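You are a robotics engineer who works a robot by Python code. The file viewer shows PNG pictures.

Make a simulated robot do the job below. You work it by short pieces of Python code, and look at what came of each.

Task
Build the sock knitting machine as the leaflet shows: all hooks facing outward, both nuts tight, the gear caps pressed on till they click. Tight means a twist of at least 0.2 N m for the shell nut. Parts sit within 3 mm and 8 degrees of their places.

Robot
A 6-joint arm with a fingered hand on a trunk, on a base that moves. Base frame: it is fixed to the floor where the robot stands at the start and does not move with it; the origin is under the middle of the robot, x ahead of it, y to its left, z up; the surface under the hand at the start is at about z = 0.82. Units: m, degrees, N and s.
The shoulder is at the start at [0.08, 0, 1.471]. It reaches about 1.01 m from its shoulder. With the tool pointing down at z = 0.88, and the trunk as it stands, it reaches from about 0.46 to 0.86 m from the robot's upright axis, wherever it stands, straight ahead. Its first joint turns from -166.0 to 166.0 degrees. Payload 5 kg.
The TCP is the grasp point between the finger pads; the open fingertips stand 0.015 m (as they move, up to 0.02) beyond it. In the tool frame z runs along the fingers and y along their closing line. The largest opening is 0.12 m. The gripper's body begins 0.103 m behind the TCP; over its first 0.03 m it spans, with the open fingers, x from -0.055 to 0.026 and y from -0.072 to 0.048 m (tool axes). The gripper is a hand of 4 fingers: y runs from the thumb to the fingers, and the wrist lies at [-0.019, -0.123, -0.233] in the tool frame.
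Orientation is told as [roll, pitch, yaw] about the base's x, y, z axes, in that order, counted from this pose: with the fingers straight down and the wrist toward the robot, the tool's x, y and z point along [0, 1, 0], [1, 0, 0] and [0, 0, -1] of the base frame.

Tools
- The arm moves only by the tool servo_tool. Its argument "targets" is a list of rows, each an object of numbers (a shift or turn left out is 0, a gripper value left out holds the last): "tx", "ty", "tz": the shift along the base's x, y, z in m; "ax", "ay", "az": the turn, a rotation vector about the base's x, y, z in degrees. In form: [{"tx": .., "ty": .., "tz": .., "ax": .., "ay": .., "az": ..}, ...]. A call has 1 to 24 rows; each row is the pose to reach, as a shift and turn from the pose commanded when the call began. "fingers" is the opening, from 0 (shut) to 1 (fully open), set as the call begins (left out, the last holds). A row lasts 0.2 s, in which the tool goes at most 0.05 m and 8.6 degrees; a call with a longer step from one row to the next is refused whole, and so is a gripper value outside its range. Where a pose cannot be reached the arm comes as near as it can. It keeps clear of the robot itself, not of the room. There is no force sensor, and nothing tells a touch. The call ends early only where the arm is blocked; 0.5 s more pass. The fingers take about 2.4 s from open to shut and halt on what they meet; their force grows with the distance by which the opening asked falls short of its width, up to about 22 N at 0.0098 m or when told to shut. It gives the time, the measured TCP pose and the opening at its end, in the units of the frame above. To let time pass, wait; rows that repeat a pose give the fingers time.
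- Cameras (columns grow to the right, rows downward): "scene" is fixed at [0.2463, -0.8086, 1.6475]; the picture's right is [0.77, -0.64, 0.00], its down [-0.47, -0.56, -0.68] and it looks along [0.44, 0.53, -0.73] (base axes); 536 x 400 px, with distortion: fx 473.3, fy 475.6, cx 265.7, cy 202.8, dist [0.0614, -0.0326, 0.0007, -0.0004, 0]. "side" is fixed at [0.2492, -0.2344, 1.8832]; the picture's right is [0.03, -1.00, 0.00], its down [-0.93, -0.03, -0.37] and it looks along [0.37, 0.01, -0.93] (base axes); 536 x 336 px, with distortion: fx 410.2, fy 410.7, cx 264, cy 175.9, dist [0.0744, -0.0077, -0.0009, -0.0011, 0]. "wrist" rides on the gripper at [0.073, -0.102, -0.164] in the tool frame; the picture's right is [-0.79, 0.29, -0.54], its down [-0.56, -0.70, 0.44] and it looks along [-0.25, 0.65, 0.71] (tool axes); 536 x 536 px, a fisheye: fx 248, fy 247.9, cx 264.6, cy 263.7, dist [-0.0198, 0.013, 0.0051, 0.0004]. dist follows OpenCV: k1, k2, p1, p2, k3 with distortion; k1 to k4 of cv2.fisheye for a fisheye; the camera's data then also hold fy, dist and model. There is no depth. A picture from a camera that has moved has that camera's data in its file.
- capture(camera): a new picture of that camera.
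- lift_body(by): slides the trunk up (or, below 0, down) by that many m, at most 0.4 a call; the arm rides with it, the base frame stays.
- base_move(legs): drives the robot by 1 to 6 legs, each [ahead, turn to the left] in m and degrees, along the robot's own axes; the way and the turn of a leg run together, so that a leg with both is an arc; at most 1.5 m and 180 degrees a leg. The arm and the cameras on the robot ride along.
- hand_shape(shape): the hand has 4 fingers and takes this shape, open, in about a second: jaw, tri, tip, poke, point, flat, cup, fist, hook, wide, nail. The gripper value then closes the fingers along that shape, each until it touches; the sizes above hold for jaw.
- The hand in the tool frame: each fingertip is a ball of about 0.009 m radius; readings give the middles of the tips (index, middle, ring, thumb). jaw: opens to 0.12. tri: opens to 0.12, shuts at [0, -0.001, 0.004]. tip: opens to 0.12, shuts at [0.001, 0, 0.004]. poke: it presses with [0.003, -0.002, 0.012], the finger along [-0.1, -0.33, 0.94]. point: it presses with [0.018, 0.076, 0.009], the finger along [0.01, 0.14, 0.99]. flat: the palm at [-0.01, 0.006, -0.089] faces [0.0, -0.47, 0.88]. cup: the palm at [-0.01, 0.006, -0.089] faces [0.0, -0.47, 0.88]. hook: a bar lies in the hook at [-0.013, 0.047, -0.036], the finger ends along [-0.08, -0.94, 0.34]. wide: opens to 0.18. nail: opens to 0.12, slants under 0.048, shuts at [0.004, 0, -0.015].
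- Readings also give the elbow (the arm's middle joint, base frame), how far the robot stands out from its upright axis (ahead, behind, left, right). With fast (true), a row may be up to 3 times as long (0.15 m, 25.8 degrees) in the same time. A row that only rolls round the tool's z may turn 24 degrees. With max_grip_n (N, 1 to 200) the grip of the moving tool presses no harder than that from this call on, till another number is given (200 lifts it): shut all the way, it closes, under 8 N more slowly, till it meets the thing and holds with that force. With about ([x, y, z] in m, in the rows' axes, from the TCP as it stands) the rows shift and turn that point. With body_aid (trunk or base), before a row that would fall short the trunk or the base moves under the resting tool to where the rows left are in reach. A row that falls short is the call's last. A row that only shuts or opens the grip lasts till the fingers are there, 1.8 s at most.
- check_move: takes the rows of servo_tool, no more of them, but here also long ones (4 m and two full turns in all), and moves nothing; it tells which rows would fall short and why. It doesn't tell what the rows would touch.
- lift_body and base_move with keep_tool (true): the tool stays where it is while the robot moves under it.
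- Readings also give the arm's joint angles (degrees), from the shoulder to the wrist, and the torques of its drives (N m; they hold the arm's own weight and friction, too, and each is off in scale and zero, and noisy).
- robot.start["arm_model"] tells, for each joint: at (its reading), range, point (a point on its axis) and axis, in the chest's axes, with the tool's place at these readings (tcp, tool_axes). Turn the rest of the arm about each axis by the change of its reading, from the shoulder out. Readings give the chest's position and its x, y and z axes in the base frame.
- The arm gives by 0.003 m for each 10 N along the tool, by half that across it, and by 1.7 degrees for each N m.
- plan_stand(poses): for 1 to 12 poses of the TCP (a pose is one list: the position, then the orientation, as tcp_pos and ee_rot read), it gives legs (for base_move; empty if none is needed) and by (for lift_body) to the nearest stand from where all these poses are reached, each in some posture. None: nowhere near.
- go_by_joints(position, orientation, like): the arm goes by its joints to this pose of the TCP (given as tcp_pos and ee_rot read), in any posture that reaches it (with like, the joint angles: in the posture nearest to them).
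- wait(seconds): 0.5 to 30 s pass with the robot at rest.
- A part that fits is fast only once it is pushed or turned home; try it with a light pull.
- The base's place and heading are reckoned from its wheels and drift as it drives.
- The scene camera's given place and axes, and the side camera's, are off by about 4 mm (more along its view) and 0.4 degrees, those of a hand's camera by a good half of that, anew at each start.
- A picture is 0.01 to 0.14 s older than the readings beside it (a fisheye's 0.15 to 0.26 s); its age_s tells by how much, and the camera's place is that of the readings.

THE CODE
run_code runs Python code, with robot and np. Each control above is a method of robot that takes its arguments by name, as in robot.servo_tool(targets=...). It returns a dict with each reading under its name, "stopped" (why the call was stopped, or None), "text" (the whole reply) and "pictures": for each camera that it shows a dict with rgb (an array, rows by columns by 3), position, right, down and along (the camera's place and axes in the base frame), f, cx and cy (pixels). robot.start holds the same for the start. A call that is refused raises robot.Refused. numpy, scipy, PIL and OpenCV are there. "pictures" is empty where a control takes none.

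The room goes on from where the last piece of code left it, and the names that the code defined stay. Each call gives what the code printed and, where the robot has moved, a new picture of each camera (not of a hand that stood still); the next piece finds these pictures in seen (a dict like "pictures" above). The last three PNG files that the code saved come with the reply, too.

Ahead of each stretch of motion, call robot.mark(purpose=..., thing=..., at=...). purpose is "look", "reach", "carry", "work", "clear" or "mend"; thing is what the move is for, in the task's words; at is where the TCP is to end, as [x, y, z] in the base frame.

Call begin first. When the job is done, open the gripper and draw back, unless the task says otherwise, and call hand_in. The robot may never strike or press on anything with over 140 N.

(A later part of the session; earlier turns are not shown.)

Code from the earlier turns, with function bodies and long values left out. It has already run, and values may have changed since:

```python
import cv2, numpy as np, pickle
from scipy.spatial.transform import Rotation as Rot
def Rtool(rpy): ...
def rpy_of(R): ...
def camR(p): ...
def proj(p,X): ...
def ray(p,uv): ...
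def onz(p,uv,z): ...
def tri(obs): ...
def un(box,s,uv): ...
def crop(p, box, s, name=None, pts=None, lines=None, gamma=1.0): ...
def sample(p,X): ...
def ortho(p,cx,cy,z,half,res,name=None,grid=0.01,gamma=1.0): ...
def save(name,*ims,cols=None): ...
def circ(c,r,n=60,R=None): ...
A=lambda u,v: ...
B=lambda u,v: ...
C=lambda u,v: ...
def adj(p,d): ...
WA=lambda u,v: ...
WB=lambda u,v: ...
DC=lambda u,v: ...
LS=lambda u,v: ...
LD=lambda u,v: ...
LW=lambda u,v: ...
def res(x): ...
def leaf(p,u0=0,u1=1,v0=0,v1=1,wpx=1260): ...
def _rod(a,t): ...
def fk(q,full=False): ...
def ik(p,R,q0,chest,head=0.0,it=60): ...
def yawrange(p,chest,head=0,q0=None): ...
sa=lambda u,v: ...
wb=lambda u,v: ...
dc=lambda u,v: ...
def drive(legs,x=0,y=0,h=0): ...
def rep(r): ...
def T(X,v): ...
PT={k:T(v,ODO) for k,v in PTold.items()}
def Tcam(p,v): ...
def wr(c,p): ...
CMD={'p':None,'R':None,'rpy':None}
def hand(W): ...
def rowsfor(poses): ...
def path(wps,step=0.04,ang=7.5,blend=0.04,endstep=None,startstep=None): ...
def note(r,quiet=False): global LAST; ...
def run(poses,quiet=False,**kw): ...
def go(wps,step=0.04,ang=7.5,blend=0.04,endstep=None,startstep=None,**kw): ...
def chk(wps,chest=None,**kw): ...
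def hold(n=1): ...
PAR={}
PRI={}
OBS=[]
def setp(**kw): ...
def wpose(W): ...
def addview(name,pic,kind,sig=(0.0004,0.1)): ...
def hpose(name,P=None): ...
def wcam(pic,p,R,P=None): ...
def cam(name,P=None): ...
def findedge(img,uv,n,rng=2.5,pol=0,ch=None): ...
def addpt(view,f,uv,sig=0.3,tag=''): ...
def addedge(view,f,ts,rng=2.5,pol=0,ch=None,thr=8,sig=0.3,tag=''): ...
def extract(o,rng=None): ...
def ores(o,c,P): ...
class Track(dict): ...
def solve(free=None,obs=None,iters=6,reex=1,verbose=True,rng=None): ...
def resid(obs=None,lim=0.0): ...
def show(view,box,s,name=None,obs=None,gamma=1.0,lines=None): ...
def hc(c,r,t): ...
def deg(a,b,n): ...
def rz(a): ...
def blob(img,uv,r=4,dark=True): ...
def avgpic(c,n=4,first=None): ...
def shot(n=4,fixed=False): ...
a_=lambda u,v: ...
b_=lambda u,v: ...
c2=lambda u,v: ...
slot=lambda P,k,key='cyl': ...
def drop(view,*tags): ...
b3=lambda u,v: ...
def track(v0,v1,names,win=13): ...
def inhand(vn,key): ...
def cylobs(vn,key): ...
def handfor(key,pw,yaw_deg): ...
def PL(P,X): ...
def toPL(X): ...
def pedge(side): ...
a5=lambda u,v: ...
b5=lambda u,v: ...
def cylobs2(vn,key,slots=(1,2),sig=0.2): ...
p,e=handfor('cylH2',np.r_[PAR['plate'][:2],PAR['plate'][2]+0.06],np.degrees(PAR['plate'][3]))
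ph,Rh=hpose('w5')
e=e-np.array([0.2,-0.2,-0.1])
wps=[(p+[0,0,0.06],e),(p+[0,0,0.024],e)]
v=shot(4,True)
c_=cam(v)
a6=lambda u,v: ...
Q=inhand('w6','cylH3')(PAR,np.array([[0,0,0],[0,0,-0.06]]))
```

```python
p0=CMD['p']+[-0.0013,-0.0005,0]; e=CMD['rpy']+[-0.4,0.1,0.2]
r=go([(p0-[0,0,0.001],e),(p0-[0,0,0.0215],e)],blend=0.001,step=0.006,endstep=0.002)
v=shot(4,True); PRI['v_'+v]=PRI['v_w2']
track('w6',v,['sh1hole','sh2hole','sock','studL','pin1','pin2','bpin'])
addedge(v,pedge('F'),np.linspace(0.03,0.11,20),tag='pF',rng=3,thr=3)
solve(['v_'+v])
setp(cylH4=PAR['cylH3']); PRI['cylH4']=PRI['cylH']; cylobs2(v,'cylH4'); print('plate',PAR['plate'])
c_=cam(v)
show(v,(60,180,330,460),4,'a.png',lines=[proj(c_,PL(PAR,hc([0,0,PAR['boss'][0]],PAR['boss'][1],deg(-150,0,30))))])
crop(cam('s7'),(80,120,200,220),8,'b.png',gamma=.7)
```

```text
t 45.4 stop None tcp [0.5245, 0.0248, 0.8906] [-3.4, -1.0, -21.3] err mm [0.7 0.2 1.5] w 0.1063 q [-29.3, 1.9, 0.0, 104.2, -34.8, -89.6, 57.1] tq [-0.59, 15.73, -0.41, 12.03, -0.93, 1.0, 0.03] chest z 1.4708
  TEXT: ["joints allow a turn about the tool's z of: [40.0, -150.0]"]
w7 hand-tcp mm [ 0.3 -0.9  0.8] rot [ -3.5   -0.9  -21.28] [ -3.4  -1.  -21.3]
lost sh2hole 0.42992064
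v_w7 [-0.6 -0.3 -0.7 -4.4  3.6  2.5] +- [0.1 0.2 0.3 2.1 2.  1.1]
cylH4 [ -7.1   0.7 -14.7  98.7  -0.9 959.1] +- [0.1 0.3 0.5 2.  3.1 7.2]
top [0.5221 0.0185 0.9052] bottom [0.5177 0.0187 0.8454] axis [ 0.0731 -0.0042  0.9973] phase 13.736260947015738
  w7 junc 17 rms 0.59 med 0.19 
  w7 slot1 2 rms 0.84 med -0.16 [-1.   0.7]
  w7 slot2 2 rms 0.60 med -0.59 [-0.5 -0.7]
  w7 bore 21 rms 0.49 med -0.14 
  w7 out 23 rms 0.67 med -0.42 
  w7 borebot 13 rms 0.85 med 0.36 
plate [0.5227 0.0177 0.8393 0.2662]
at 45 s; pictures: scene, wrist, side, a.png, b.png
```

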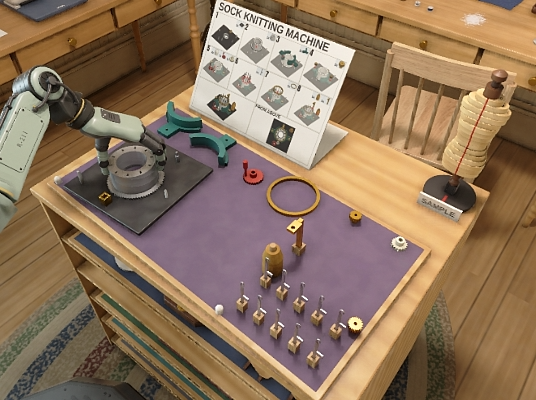

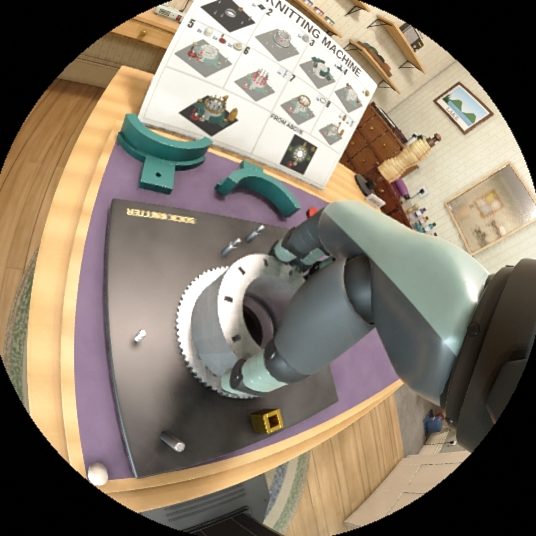

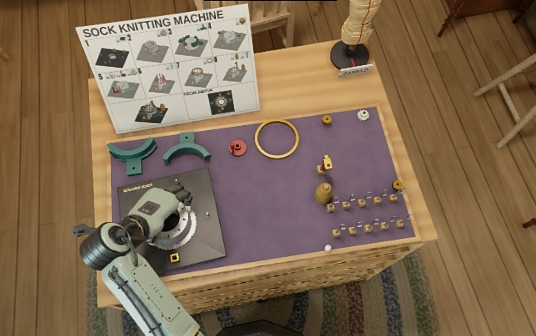

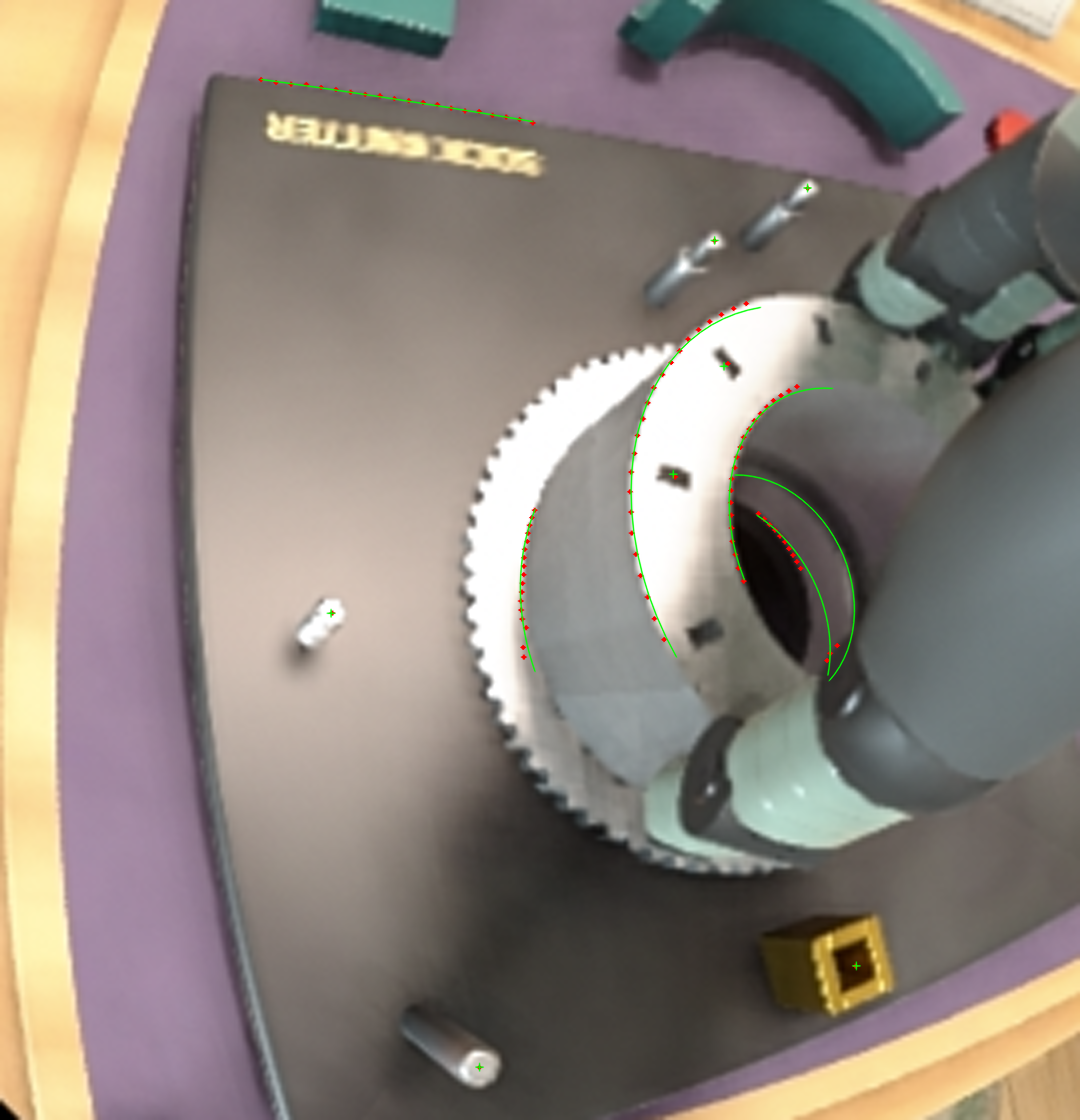

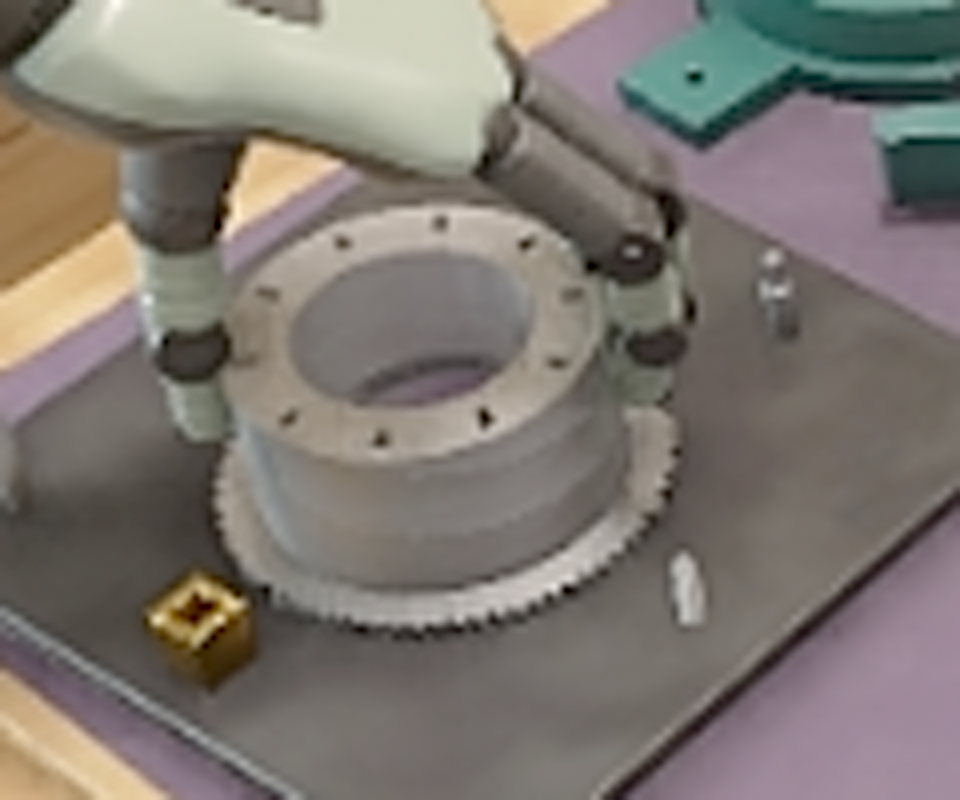

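```python
OBS[:]=[o for o in OBS if not(o['view']=='w7' and 'cylH4' in o.get('dep',()))]
def SH(P,key,X):
    v=P[key]; return np.asarray(X,float)@(rz(v[3])@Rot.from_rotvec([v[4],v[5],0]).as_matrix()).T+v[:3]
# frame: origin = top of the hole, x toward the tab end
setp(sh1=np.r_[PAR['sh1hole'],np.radians(191),0,0],sh2=np.r_[PAR['sh2hole'],np.radians(12),0,0],shd=[0.099,0.056,0.068,0.022,np.radians(52)],tab=[0.018,0.018,0.012])
def shpt(name):
    def f(P):
        rh,ri,ro,h,a=P['shd']; hw,le,th=P['tab']
        return {'hole':[0,0,0],'tL':[le,hw,0],'tR':[le,-hw,0],'bL':[le,hw,-th],'bR':[le,-hw,-th],
          'iL':[ri*np.cos(a)-rh,ri*np.sin(a),h],'iR':[ri*np.cos(a)-rh,-ri*np.sin(a),h],'oL':[ro*np.cos(a)-rh,ro*np.sin(a),h],'oR':[ro*np.cos(a)-rh,-ro*np.sin(a),h]}[name]
    return f
def addsh(vn,key,d,sig=0.4):
    for nm,uv in d.items(): addpt(vn,(lambda g:lambda P:SH(P,key,g(P)))(shpt(nm)),uv,sig,key+nm)
addsh('w5','sh1',dict(hole=b5(191,361),tR=b5(110,405),tL=b5(247,426),bR=b5(110,428),bL=b5(246,446),oR=b5(67,82),iR=b5(114,75),iL=b5(433,133),oL=b5(464,157)))
addsh('w5','sh2',dict(hole=b5(715,264),tL=b5(665,214),tR=b5(775,244),oL=b5(495,333),iL=b5(533,370),iR=b5(885,452),oR=b5(923,448)))
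addsh('s0','sh1',dict(hole=B(634,198),tR=B(586,201),tL=B(640,227)),0.5); addsh('s0','sh2',dict(hole=B(933,250),tL=B(932,221),tR=B(984,255),iR=B(892,336),oR=B(916,338)),0.5)
addsh('d2','sh1',dict(hole=c2(202,229)),0.4); addsh('d2','sh2',dict(hole=c2(520,45)),0.4)
for k in ('sh1','sh2'): PRI[k]=(PAR[k].copy(),np.array([.05,.05,.05,.5,.01,.03]))
solve(['sh1','sh2','shd','tab'])
def sharc(key,which):
    return lambda P,t:SH(P,key,hc([-P['shd'][0],0,P['shd'][3]],P['shd'][which],t))
for vn in ('w5','w6','w0','s0','d2'):
    for key in ('sh1','sh2'):
        for wh in (1,2): addedge(vn,sharc(key,wh),deg(-45,45,25),rng=2,thr=4,tag=key+'arc%d'%wh,sig=0.35)
solve(['sh1','sh2','shd','tab'])
ob=[o for o in OBS if o['tag'][:3] in('sh1','sh2')]
save('a.png',show('w5',(30,140,230,260),5,obs=ob),show('w6',(100,115,300,235),5,obs=ob),cols=1)
resid(ob,0.45)
```

```text
sh1 [ 679.6  136.7  844.1 3330.1   -2.9    7.3] +- [ 0.8  0.5  1.2  6.4  7.5 21.1]
sh2 [778.8   2.9 842.8 125.7   5.3   2.3] +- [ 0.7  0.3  0.7  4.4  6.1 20.7]
shd [ 105.    58.3   72.1   23.3 1059. ] +- [ 3.   1.3  1.4  1.6 36.5]
tab [19.7 16.9  9.8] +- [0.3 0.6 0.9]
sh1 [ 680.4  137.3  842.5 3322.9    4.    27.5] +- [ 0.6  0.4  0.8  5.7  6.  10.2]
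sh2 [778.1   2.9 843.6 122.9   6.9 -13. ] +- [ 0.5  0.3  0.4  3.5  5.  10.7]
shd [  98.7   55.6   70.2   24.1 1131.6] +- [0.6 0.4 0.4 0.6 9.8]
tab [19.8 16.6 10. ] +- [0.3 0.5 0.9]
  w5 sh1iL 2 rms 0.62 med -0.43 [-0.9  0. ]
  w5 sh2oL 2 rms 0.54 med -0.07 [-0.6  0.5]
  w5 sh2iL 2 rms 0.70 med -0.30 [ 0.3 -0.9]
  s0 sh1tL 2 rms 0.51 med 0.11 [-0.4  0.6]
  s0 sh2iR 2 rms 0.60 med -0.59 [-0.5 -0.7]
  w5 sh1arc1 23 rms 0.46 med 0.10 
  w6 sh1arc1 24 rms 0.85 med 0.20 
  w6 sh1arc2 25 rms 0.48 med -0.42 
  w6 sh2arc2 18 rms 0.50 med 0.13 
  s0 sh1arc1 17 rms 0.58 med -0.11
at 45 s; pictures: a.png
```

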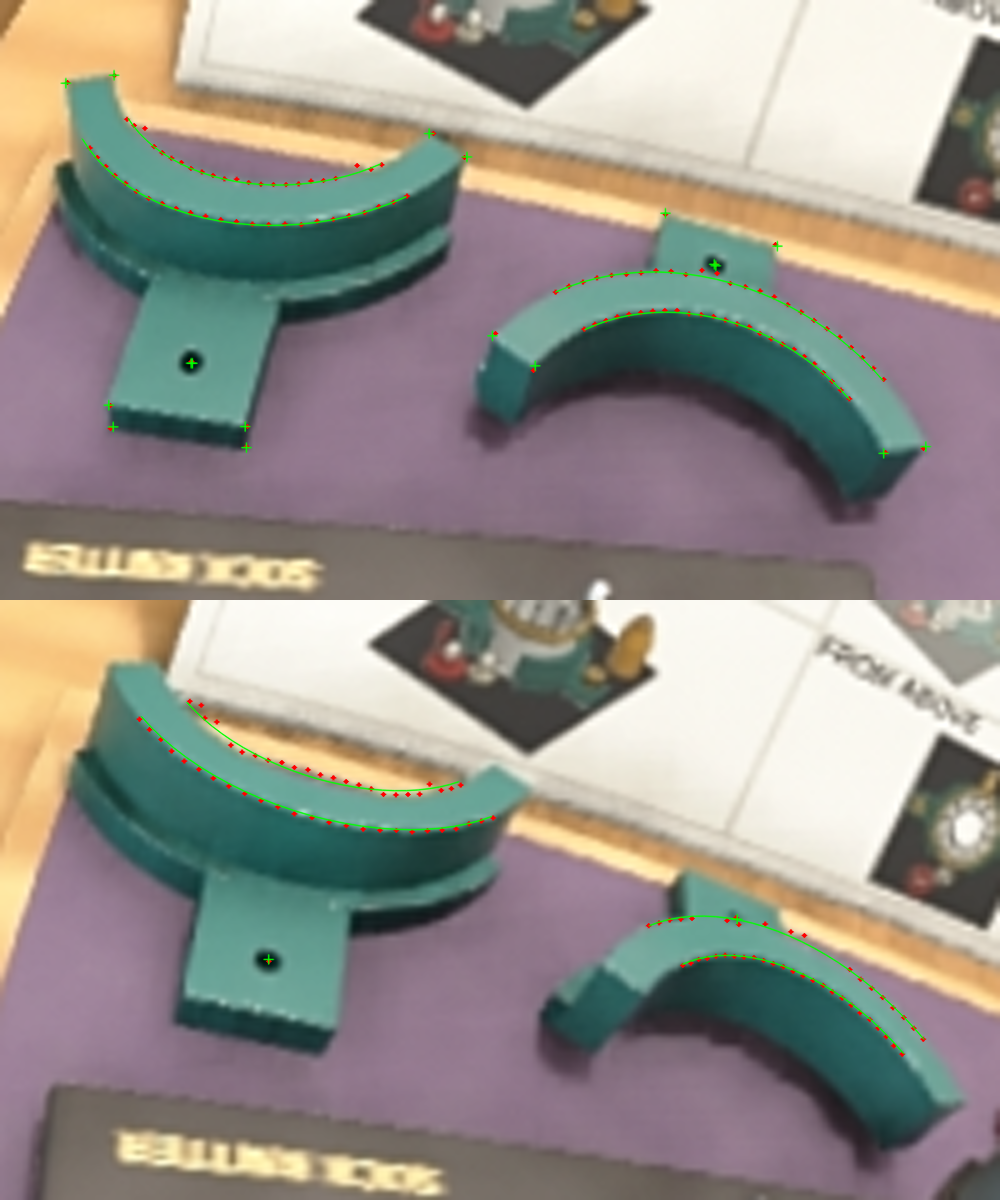

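```python
OBS[:]=[o for o in OBS if not(o['view']=='w6' and o['tag'] in('sh1arc1','sh2arc2'))]
for k in ('sh1','sh2'): PRI[k]=(np.r_[PAR[k][:4],0,0],np.array([.05,.05,.05,.5,.003,.003]))
solve(['sh1','sh2','shd','tab'])
robot.mark(purpose='clear',thing='cylinder',at=[0.524,0.025,0.94])
r=run(hold(3),fingers=0.74); print(r['fingertips'])
g=SH(PAR,'sh1',[-0.002,0,0]); y1=np.degrees(PAR['sh1'][3])-90; print(g,y1)
robot.mark(purpose='reach',thing='left shell',at=[g[0],g[1],0.847])
wps=[(np.r_[CMD['p'][:2],0.955],(0,0,-21)),(np.r_[g[:2]-[0.03,0.02],0.955],(0,0,y1-15)),(np.r_[g[:2],0.915],(0,0,y1))]
if chk(wps,blend=[0.02,0.04]):
    r=go(wps,blend=[0.02,0.04])
    r=note(robot.hand_shape(shape='tri')); print(r['fingertips'])
    v=shot(4,True)
```

```text
sh1 [ 680.   137.1  843.3 3330.9    0.2    1.3] +- [0.5 0.3 0.5 3.3 2.8 2.9]
sh2 [778.2   2.9 843.3 122.1   1.1  -0.1] +- [0.5 0.3 0.4 3.3 2.7 2.9]
shd [  98.5   54.9   69.7   23.7 1151.4] +- [0.6 0.4 0.4 0.4 7.6]
tab [19.7 16.8  9.7] +- [0.3 0.5 0.9]
t 47.2 stop None tcp [0.5241, 0.025, 0.8894] [-3.6, -0.9, -21.1] err mm [0.3 0.4 0.3] w 0.1339 q [-29.2, 1.9, 0.0, 104.0, -34.7, -89.5, 57.0] tq [0.44, 13.31, -0.24, 10.38, -0.78, 0.59, 0.07] chest z 1.4705
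  TEXT: ["joints allow a turn about the tool's z of: [40.0, -150.0]"]
[[0.008, 0.0752, 0.0001], [-0.014, 0.0761, 0.0011], [-0.0351, 0.076, -0.0044], [0.0001, -0.0768, -0.0011]]
[0.6819 0.1375 0.8433] 100.84862049076622
rows 20 max ik err 0.0 qmin [-29.   2.   0.  44. -34. -94. -85.] qmax [ -6.  43.   0. 115.  37. -79.  55.] max dq 10.9
t 51.6 stop None tcp [0.6832, 0.1374, 0.9141] [0.4, -0.1, 100.7] err mm [ 1.3 -0.1 -0.9] w 0.1339 q [-6.6, 43.9, 0.0, 43.0, 37.0, -82.5, -84.8] tq [0.66, 30.48, -0.08, 9.73, 1.18, 0.02, 0.09] chest z 1.4705
  TEXT: ["joints allow a turn about the tool's z of: [170.0, -10.0]"]
t 52.5 stop None tcp [0.6827, 0.1371, 0.9149] [0.2, -0.1, 100.5] err mm [ 0.8 -0.4 -0.1] w 0.1141 q [-6.6, 43.6, 0.0, 43.6, 37.0, -82.5, -84.5] tq [0.28, 30.32, -0.26, 9.62, 1.12, 0.02, 0.07] chest z 1.4705
[[0.0115, 0.0687, 0.0037], [-0.0113, 0.0691, 0.0038], [-0.0332, -0.0089, -0.0597], [-0.0007, -0.0685, 0.0017]]
w8 hand-tcp mm [-0.4 -1.8 -0.6] rot [  0.02  -0.02 100.53] [  0.2  -0.1 100.5]
at 53 s; pictures: scene, wrist, side
```

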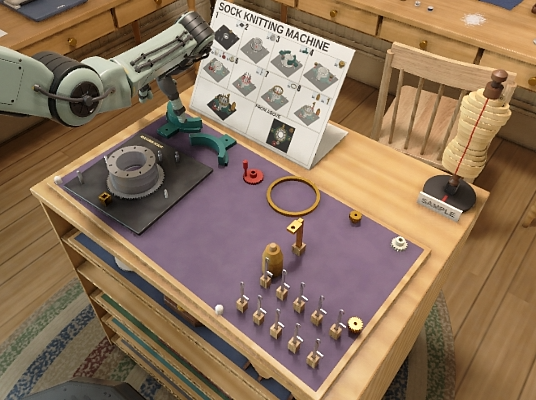

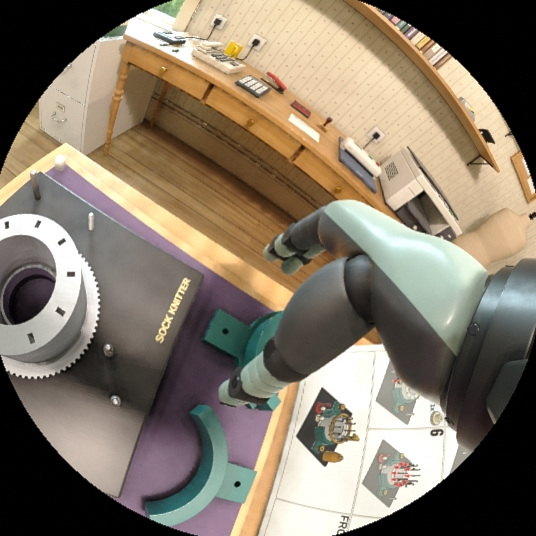

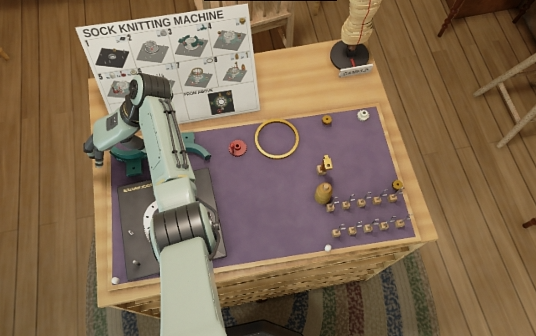

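```python
c8=cam('w8'); PRI['v_w8']=PRI['v_w2']
for k in ('LTR','LTL','LBR','LBL'): PT[k]=PAR[k].copy()
save('a.png',leaf(c8,0,0.6,0.38,1.0,1200))
setp(cylP=[PAR['plate'][0],PAR['plate'][1],0.9045,np.radians(15.3)])
names=['sh1hole','sh2hole','studL','pin1','pin2','bpin','capA']
crop(c8,(0,140,140,420),4,'b.png',pts=[proj(c8,PAR[k]) for k in names]+[proj(c8,slot(PAR,k,'cylP')) for k in range(10)],gamma=.8)
crop(c8,(130,290,300,536),4,'c.png',pts=[proj(c8,SH(PAR,k,shpt(n)(PAR))) for k in ('sh1','sh2') for n in ('hole','tL','tR','iL','oL','iR','oR')],gamma=.8)
```

```text
at 53 s; pictures: a.png, b.png, c.png
```

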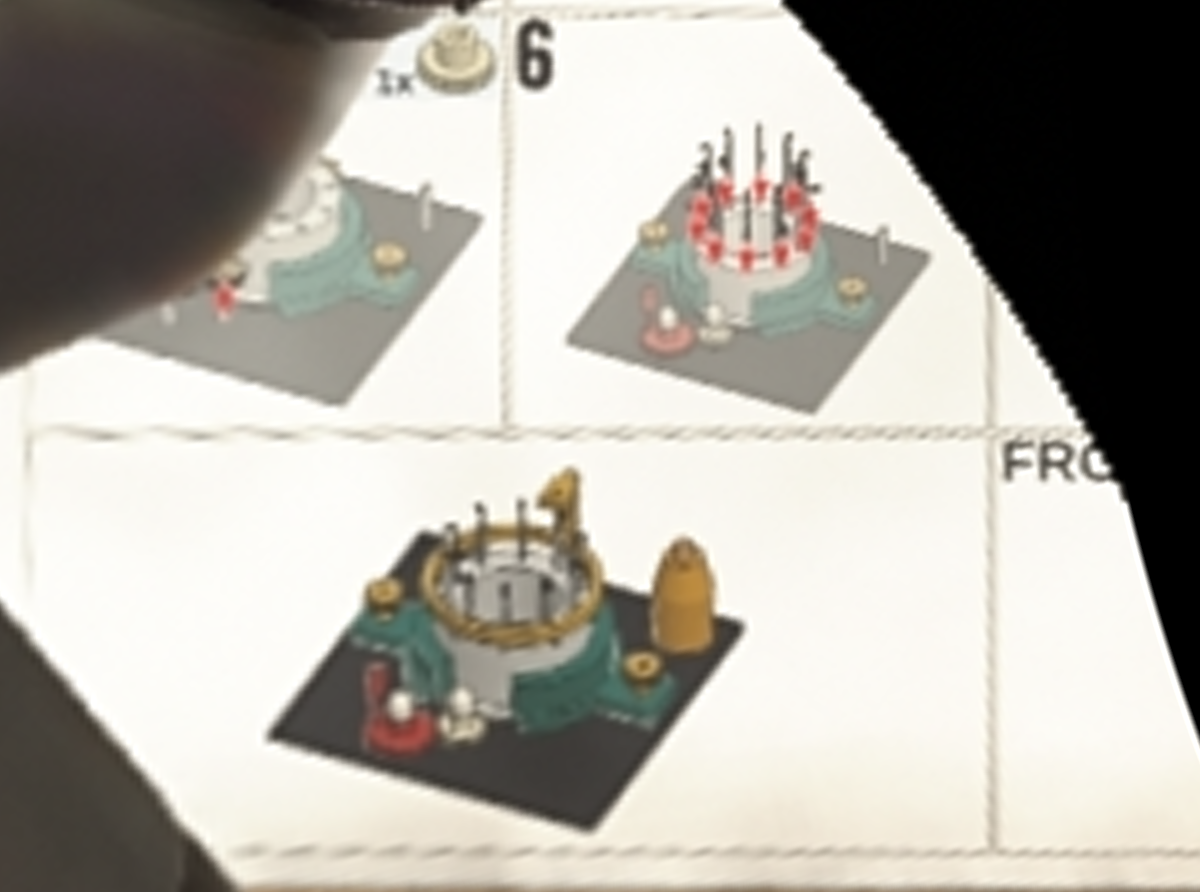

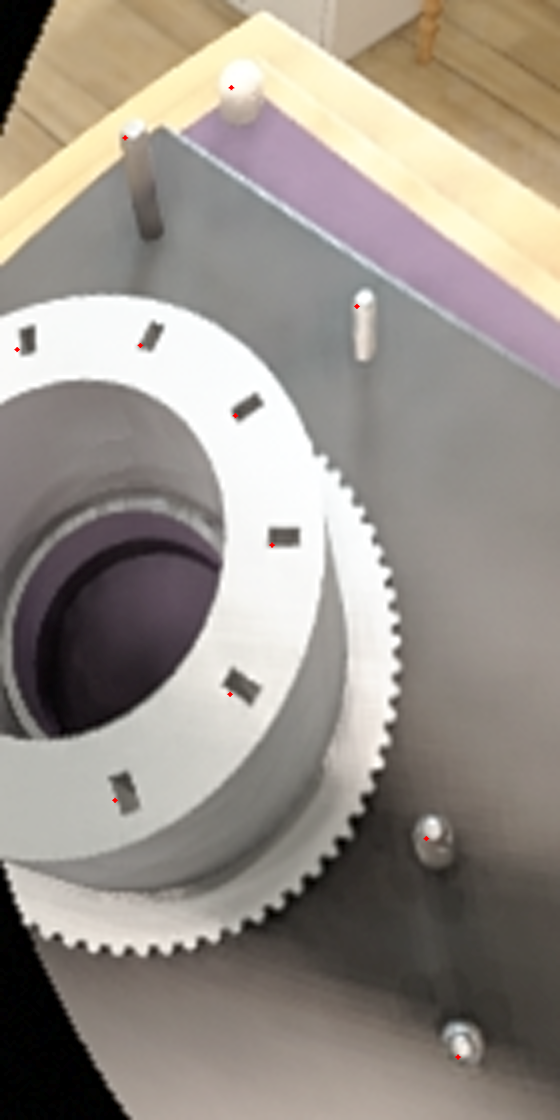

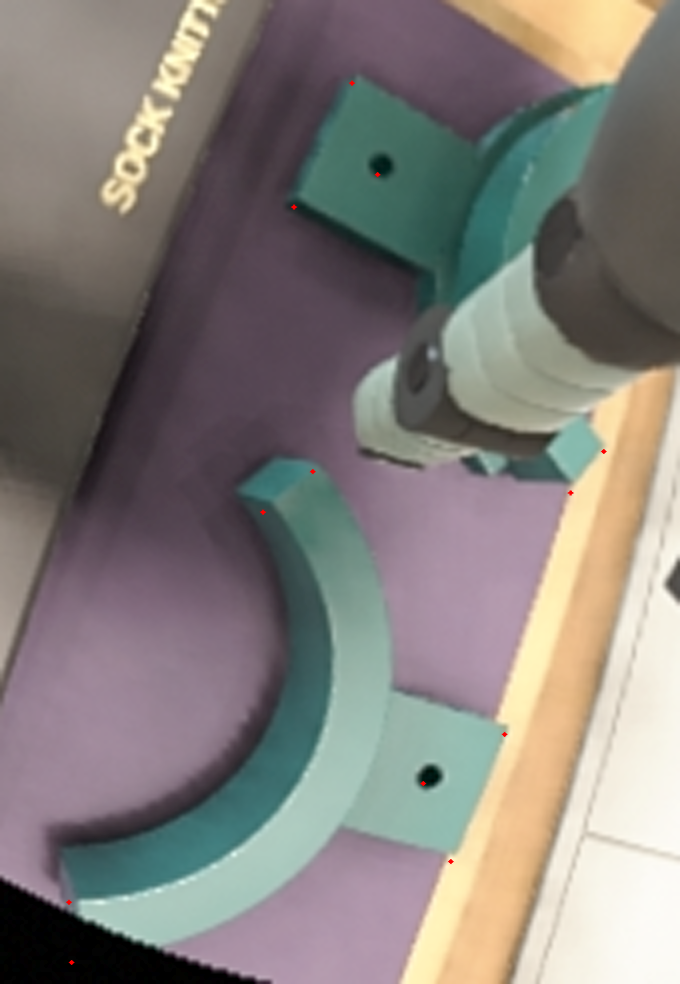

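```python
b8=lambda u,v:un((0,140),4,(u,v)); c8_=lambda u,v:un((130,290),4,(u,v))
for k,uv in dict(studL=b8(365,298),bpin=b8(133,130),pin1=b8(432,829),pin2=b8(463,1047)).items(): addpt('w8',k,uv,0.4)
addpt('w8','sh1hole',blob(c8['rgb'],c8_(380,165),5.5)); addpt('w8','sh2hole',blob(c8['rgb'],c8_(430,776),5.5))
addsh('w8','sh1',dict(hole=blob(c8['rgb'],c8_(380,165),5.5),tR=c8_(357,73),tL=c8_(299,194),oL=c8_(606,444),iL=c8_(574,483)))
addsh('w8','sh2',dict(hole=blob(c8['rgb'],c8_(430,776),5.5),tL=c8_(508,726),tR=c8_(455,854),oL=c8_(319,463),iL=c8_(271,504)))
for k,uv in {0:(125,792),1:(241,686),2:(284,536),3:(247,406),4:(151,336),5:(27,340)}.items():
    addpt('w8',(lambda k:lambda P:slot(P,k,'cylP'))(k),blob(c8['rgb'],b8(*uv),7),0.25,'slot%d'%k)
solve(['v_w8','mount','cylP'],verbose=False)
addedge('w8',lambda P,t:hc(P['cylP'],P['cyld'][1],t),deg(-30,200,40),tag='bore',rng=2)
addedge('w8',lambda P,t:hc(P['cylP'],P['cyld'][0],t),deg(-10,200,40),tag='out',rng=2)
addedge('w8',lambda P,t:PL(P,hc([0,0,P['boss'][0]],P['boss'][1],t)),deg(130,230,25),tag='bossin',rng=2,thr=4,pol=1)
for key in ('sh2',):
    for wh in (1,2): addedge('w8',sharc(key,wh),deg(-45,55,25),rng=2,thr=4,tag=key+'arc%d'%wh,sig=0.35)
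for vn,rr in (('s8',2.3),):
    c_=cam(vn); addedge(vn,lambda P,t:hc(P['cylP'],P['cyld'][1],t),deg(0,355,72),tag='bore',rng=2)
solve(verbose=('mount','cam','v_','plate','boss','cylP','sh','tab','cyld','stud'))
resid([o for o in OBS if o['view'] in('w8','s8')],0.3)
```

```text
boss [20.1 28.1] +- [0.9 0.1]
camD [-1.1  0.9 -2.5  0.5  2.  -1.2] +- [2.5 2.9 2.2 2.6 2.2 1.5]
camS [-7.3 -0.9  4.1  6.9 -2.5  5.7] +- [2.1 2.2 2.2 1.9 1.8 1.6]
cylP [ 522.6   19.2  905.9 -366.1] +- [0.6 0.6 1.8 2.7]
cyld [53.8 34.1 45.8] +- [0.1 0.1 0.1]
mount [ 1.1  0.9 -1.3  1.4  1.9 -2.5] +- [0.7 0.7 1.7 1.8 1.7 1.8]
plate [522.8  19.2 841.7 264.2] +- [0.6 0.6 2.  2.2]
sh1 [ 678.7  137.8  844.9 3325.9    1.     0.5] +- [0.8 0.8 2.  3.4 2.8 2.8]
sh1hole [678.8 138.  845.2] +- [0.8 0.7 1.9]
sh2 [777.8   4.  843.9 123.5   1.1   0.8] +- [0.8 0.7 1.9 2.7 2.6 2.9]
sh2hole [777.6   4.1 844.5] +- [1.  0.8 2. ]
shd [  98.6   55.2   69.6   23.8 1148.7] +- [0.5 0.3 0.3 0.3 5.8]
studL [497.  114.8 869. ] +- [0.7 0.7 1.9]
studR [548.2 -76.3 870. ] +- [0.8 0.8 2.1]
tab [19.7 16.6  9.7] +- [0.2 0.3 0.8]
v_w0 [ 0.1  0.5  0.2 -3.7  4.1  0.2] +- [0.6 0.5 0.5 1.8 2.2 1.5]
v_w2 [ 0.5 -1.2 -0.6  4.   2.6 -1.4] +- [0.6 0.6 0.6 2.1 2.1 1.8]
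v_w3 [-0.2  0.5 -0.2 -1.7  1.5 -0.3] +- [0.5 0.6 0.5 2.  1.9 1.8]
v_w4 [ 0.2  0.9 -0.2 -1.3  1.4 -0.4] +- [0.5 0.6 0.6 2.2 2.1 1.8]
v_w5 [ 0.2 -0.7 -0.1 -0.7 -0.4  1.4] +- [0.5 0.5 0.6 2.  2.2 1.5]
v_w6 [  0.1   0.5   1.    6.9 -11.7  -1. ] +- [0.6 0.6 0.5 2.1 2.2 1.7]
v_w7 [-0.6 -0.4 -0.3 -1.9  0.8  0.8] +- [0.6 0.6 0.5 2.6 2.6 1.9]
v_w8 [-0.  -0.4  0.1 -0.7 -1.2 -0.1] +- [0.9 0.9 0.6 2.5 2.3 1.6]
  w8 sh1tR 2 rms 0.34 med 0.27 [0.1 0.5]
  w8 sh1tL 2 rms 0.73 med 0.51 [-0.  1.]
  w8 sh1oL 2 rms 9.09 med 1.18 [-7.8 10.2]
  w8 sh1iL 2 rms 8.94 med -0.66 [ 8.3 -9.6]
  w8 sh2arc2 24 rms 0.47 med 0.15 
  s8 bore 72 rms 0.38 med -0.01
at 53 s; pictures: none, as the robot has not moved
```

```python
drop('w8','sh1oL','sh1iL'); drop('w6','bossin')
solve(verbose=('mount','v_w6','v_w8','plate','sh1','stud'))
g=SH(PAR,'sh1',[-0.002,0,0]); y1=np.degrees(PAR['sh1'][3])-90; print(g,y1)
ph,Rh=hpose('w8'); print('fit-cmd',(ph-CMD['p'])*1e3, rpy_of(Rh)-CMD['rpy'])
r=go([(np.r_[g[:2],0.885],(0,0,y1)),(np.r_[g[:2],0.850],(0,0,y1))],step=0.015,endstep=0.004,fingers=0.5); print(r['fingertips'])
v=shot(4,True); c_=cam(v); ph,Rh=hpose(v)
def ball(c_,X,r=0.009):
    d=X-c_['position']; d/=np.linalg.norm(d); a=np.cross(d,[0,0,1.]); a/=np.linalg.norm(a); b=np.cross(d,a); t=np.linspace(0,2*np.pi,40)[:,None]
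    return proj(c_,X+r*(np.cos(t)*a+np.sin(t)*b))
crop(c_,(190,240,340,400),6,'a.png',lines=[ball(c_,ph+Rh@t) for t in np.array(r['fingertips'])],pts=[proj(c_,SH(PAR,'sh1',shpt(n)(PAR))) for n in ('hole','tL','tR','bL','bR')],gamma=.7)
c_=cam('s'+v[1:]); crop(c_,(140,80,220,150),12,'b.png',lines=[ball(c_,ph+Rh@t) for t in np.array(r['fingertips'])],gamma=.7)
```

```text
mount [ 1.4  1.  -1.4  1.8  0.9 -0.9] +- [0.7 0.7 1.7 1.8 1.7 1.8]
plate [522.7  19.4 841.7 264.8] +- [0.6 0.6 2.  2.2]
sh1 [ 678.8  138.   844.5 3326.8    1.1    0.8] +- [0.8 0.8 2.  3.4 2.8 2.8]
sh1hole [678.8 138.  844.9] +- [0.8 0.7 1.9]
studL [497.1 114.6 868.7] +- [0.7 0.7 1.9]
studR [548.3 -76.3 869.4] +- [0.8 0.8 2.1]
v_w6 [ 0.3  0.4  1.7  5.1 -7.4 -0.9] +- [0.6 0.6 0.6 2.1 2.3 1.7]
v_w8 [ 0.  -0.4 -0.4  0.5 -1.4 -0.2] +- [0.9 0.9 0.6 2.5 2.3 1.6]
[0.6807 0.1384 0.8445] 100.6094071596323
fit-cmd [ 0.6965 -1.1582 -0.6184] [ 0.0298 -0.0741 -0.346 ]
t 54.6 stop None tcp [0.6792, 0.1373, 0.8519] [0.1, -0.1, 100.4] err mm [-1.5 -1.1  1.9] w 0.0588 q [-6.7, 53.0, 0.0, 13.3, 40.7, -66.0, -98.0] tq [0.15, 31.54, -0.23, 8.59, 0.96, -0.33, 0.09] chest z 1.4705
  TEXT: ["joints allow a turn about the tool's z of: [0.0, 0.0]"]
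[[0.0115, 0.0387, 0.005], [-0.0112, 0.0386, 0.005], [-0.0329, -0.0071, -0.0654], [0.0001, -0.0386, 0.0031]]
w9 hand-tcp mm [ 0.4  0.  -0.9] rot [  0.04   0.04 100.45] [  0.1  -0.1 100.4]
at 55 s; pictures: scene, wrist, side, a.png, b.png
```

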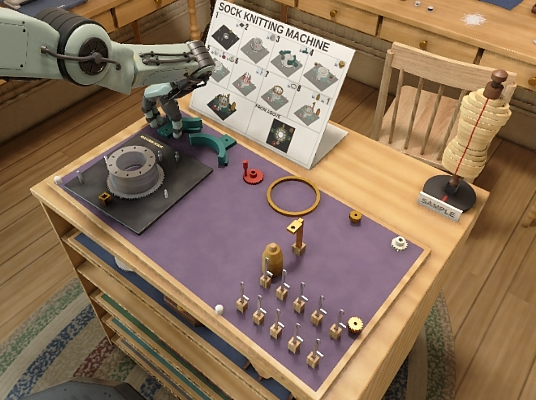

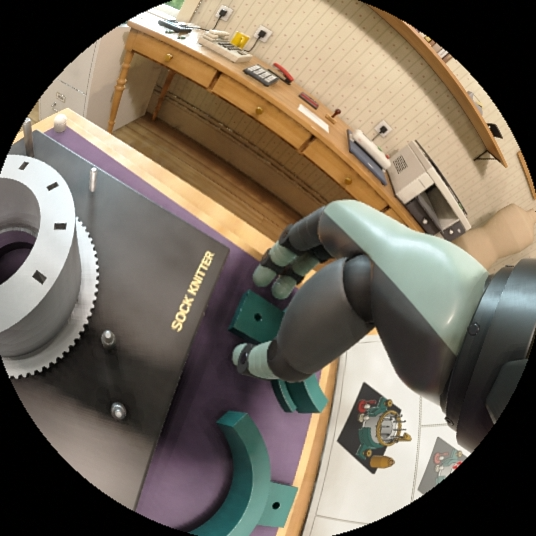

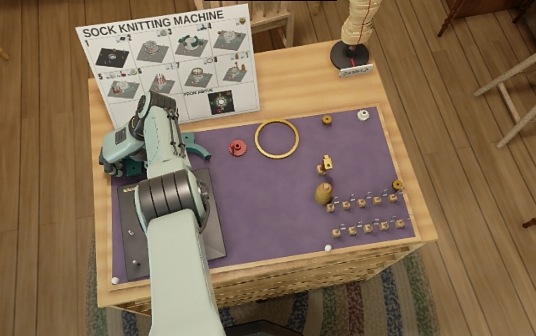

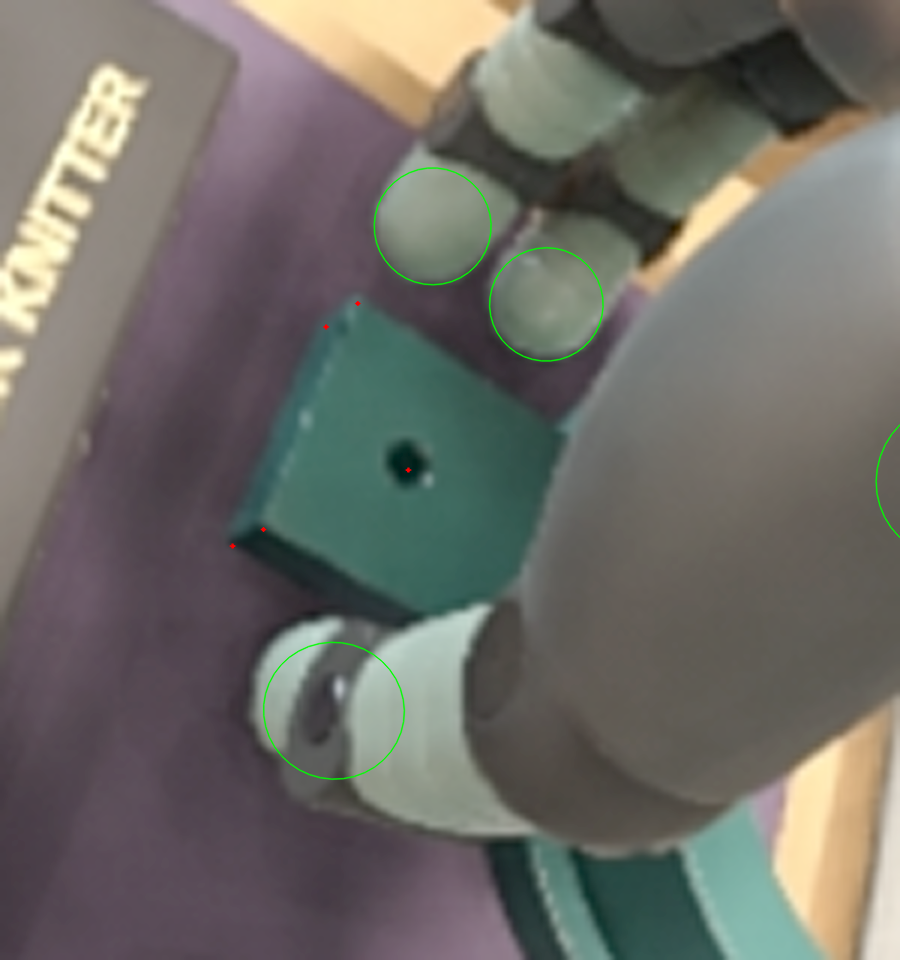

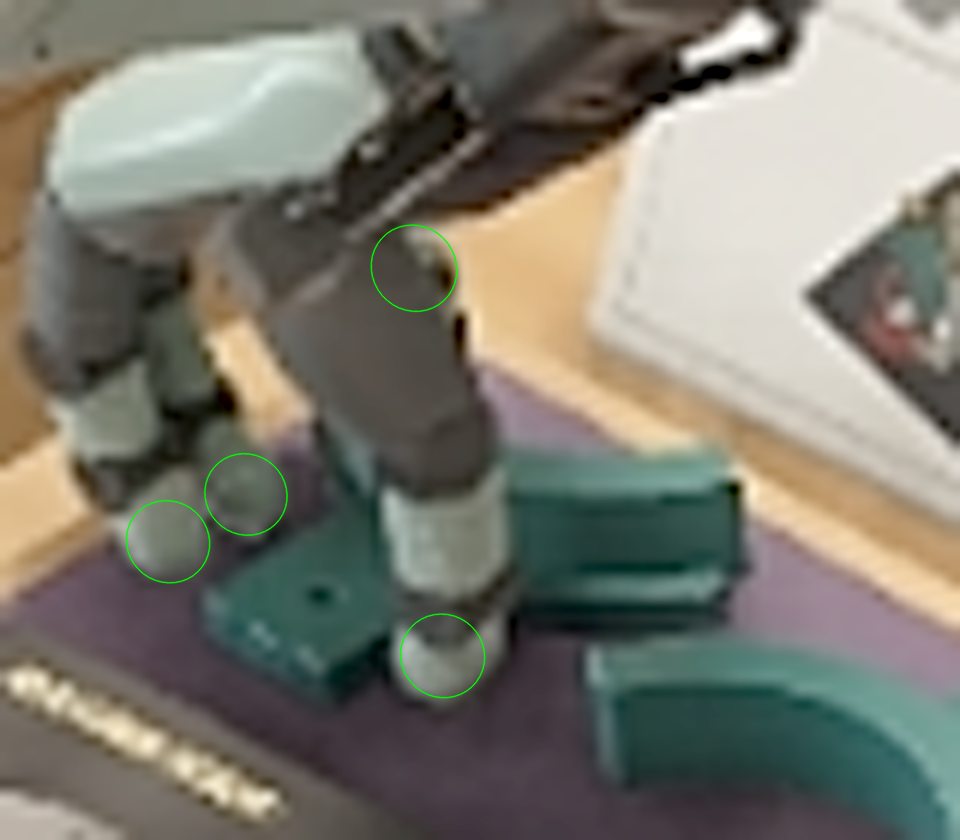

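```python
PRI['v_w9']=PRI['v_w2']
track('w8','w9',['sh1hole','sh2hole','studL','pin1','pin2','bpin'])
c9=cam('w9')
for k in range(0,4): addpt('w9',(lambda k:lambda P:slot(P,k+1,'cylP'))(k),blob(c9['rgb'],proj(c9,slot(PAR,k+1,'cylP')),8),0.3,'slot%d'%k)
solve(['v_w9']); resid([o for o in OBS if o['view']=='w9'],0.4)
r=go([(CMD['p']+[0,0,-0.003],CMD['rpy'])],step=0.004)
r=run(hold(2),fingers=0.0); print(r['fingertips'])
robot.mark(purpose='carry',thing='left shell',at=[0.498,0.113,0.858])
r=go([(CMD['p']+[0,0,0.04],CMD['rpy'])],step=0.012); print(r['fingertips'])
v=shot(4,True); c_=cam(v)
crop(c_,(190,240,400,440),5,'a.png',gamma=.7); crop(cam('s'+v[1:]),(140,70,230,150),11,'b.png',gamma=.7)
```

```text
lost bpin 0.084911816
v_w9 [ 0.7 -0.5 -0.3  0.4 -2.   0.2] +- [0.1 0.1 0.2 2.  1.3 0.9]
t 55.6 stop None tcp [0.6791, 0.1385, 0.8495] [0.1, -0.1, 100.4] err mm [-1.6  0.1  2.5] w 0.0593 q [-6.7, 53.9, 0.0, 11.1, 41.1, -65.2, -98.9] tq [0.35, 31.62, 0.04, 8.42, 1.03, -0.27, 0.01] chest z 1.4686
  TEXT: ["joints allow a turn about the tool's z of: [0.0, 0.0]"]
t 57.4 stop None tcp [0.6791, 0.1372, 0.8498] [0.1, 0.0, 100.5] err mm [-1.6 -1.2  2.8] w 0.0344 q [-6.8, 53.8, 0.0, 11.2, 41.0, -65.1, -98.9] tq [0.28, 31.72, -0.15, 7.5, 0.93, -0.31, 0.08] chest z 1.4702
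  TEXT: ["joints allow a turn about the tool's z of: [0.0, 0.0]"]
[[0.0098, 0.0259, 0.0052], [-0.011, 0.0254, 0.0052], [-0.0335, -0.0078, -0.0723], [0.0006, -0.027, 0.0037]]
t 59.1 stop None tcp [0.6796, 0.1378, 0.8896] [0.1, -0.1, 100.5] err mm [-1.1 -0.6  2.6] w 0.0023 q [-6.7, 44.5, 0.0, 37.7, 37.5, -78.5, -87.5] tq [0.22, 30.69, -0.29, 9.24, 1.09, -0.15, 0.05] chest z 1.4704
  TEXT: ["joints allow a turn about the tool's z of: [160.0, 0.0]"]
[[0.0109, 0.0116, 0.0052], [-0.0106, 0.0088, 0.0045], [-0.0333, -0.0092, -0.0663], [0.0008, -0.0108, 0.0027]]
w10 hand-tcp mm [ 0. -1. -0.] rot [  0.06  -0.04 100.49] [  0.1  -0.1 100.5]
at 59 s; pictures: scene, wrist, side, a.png, b.png
```

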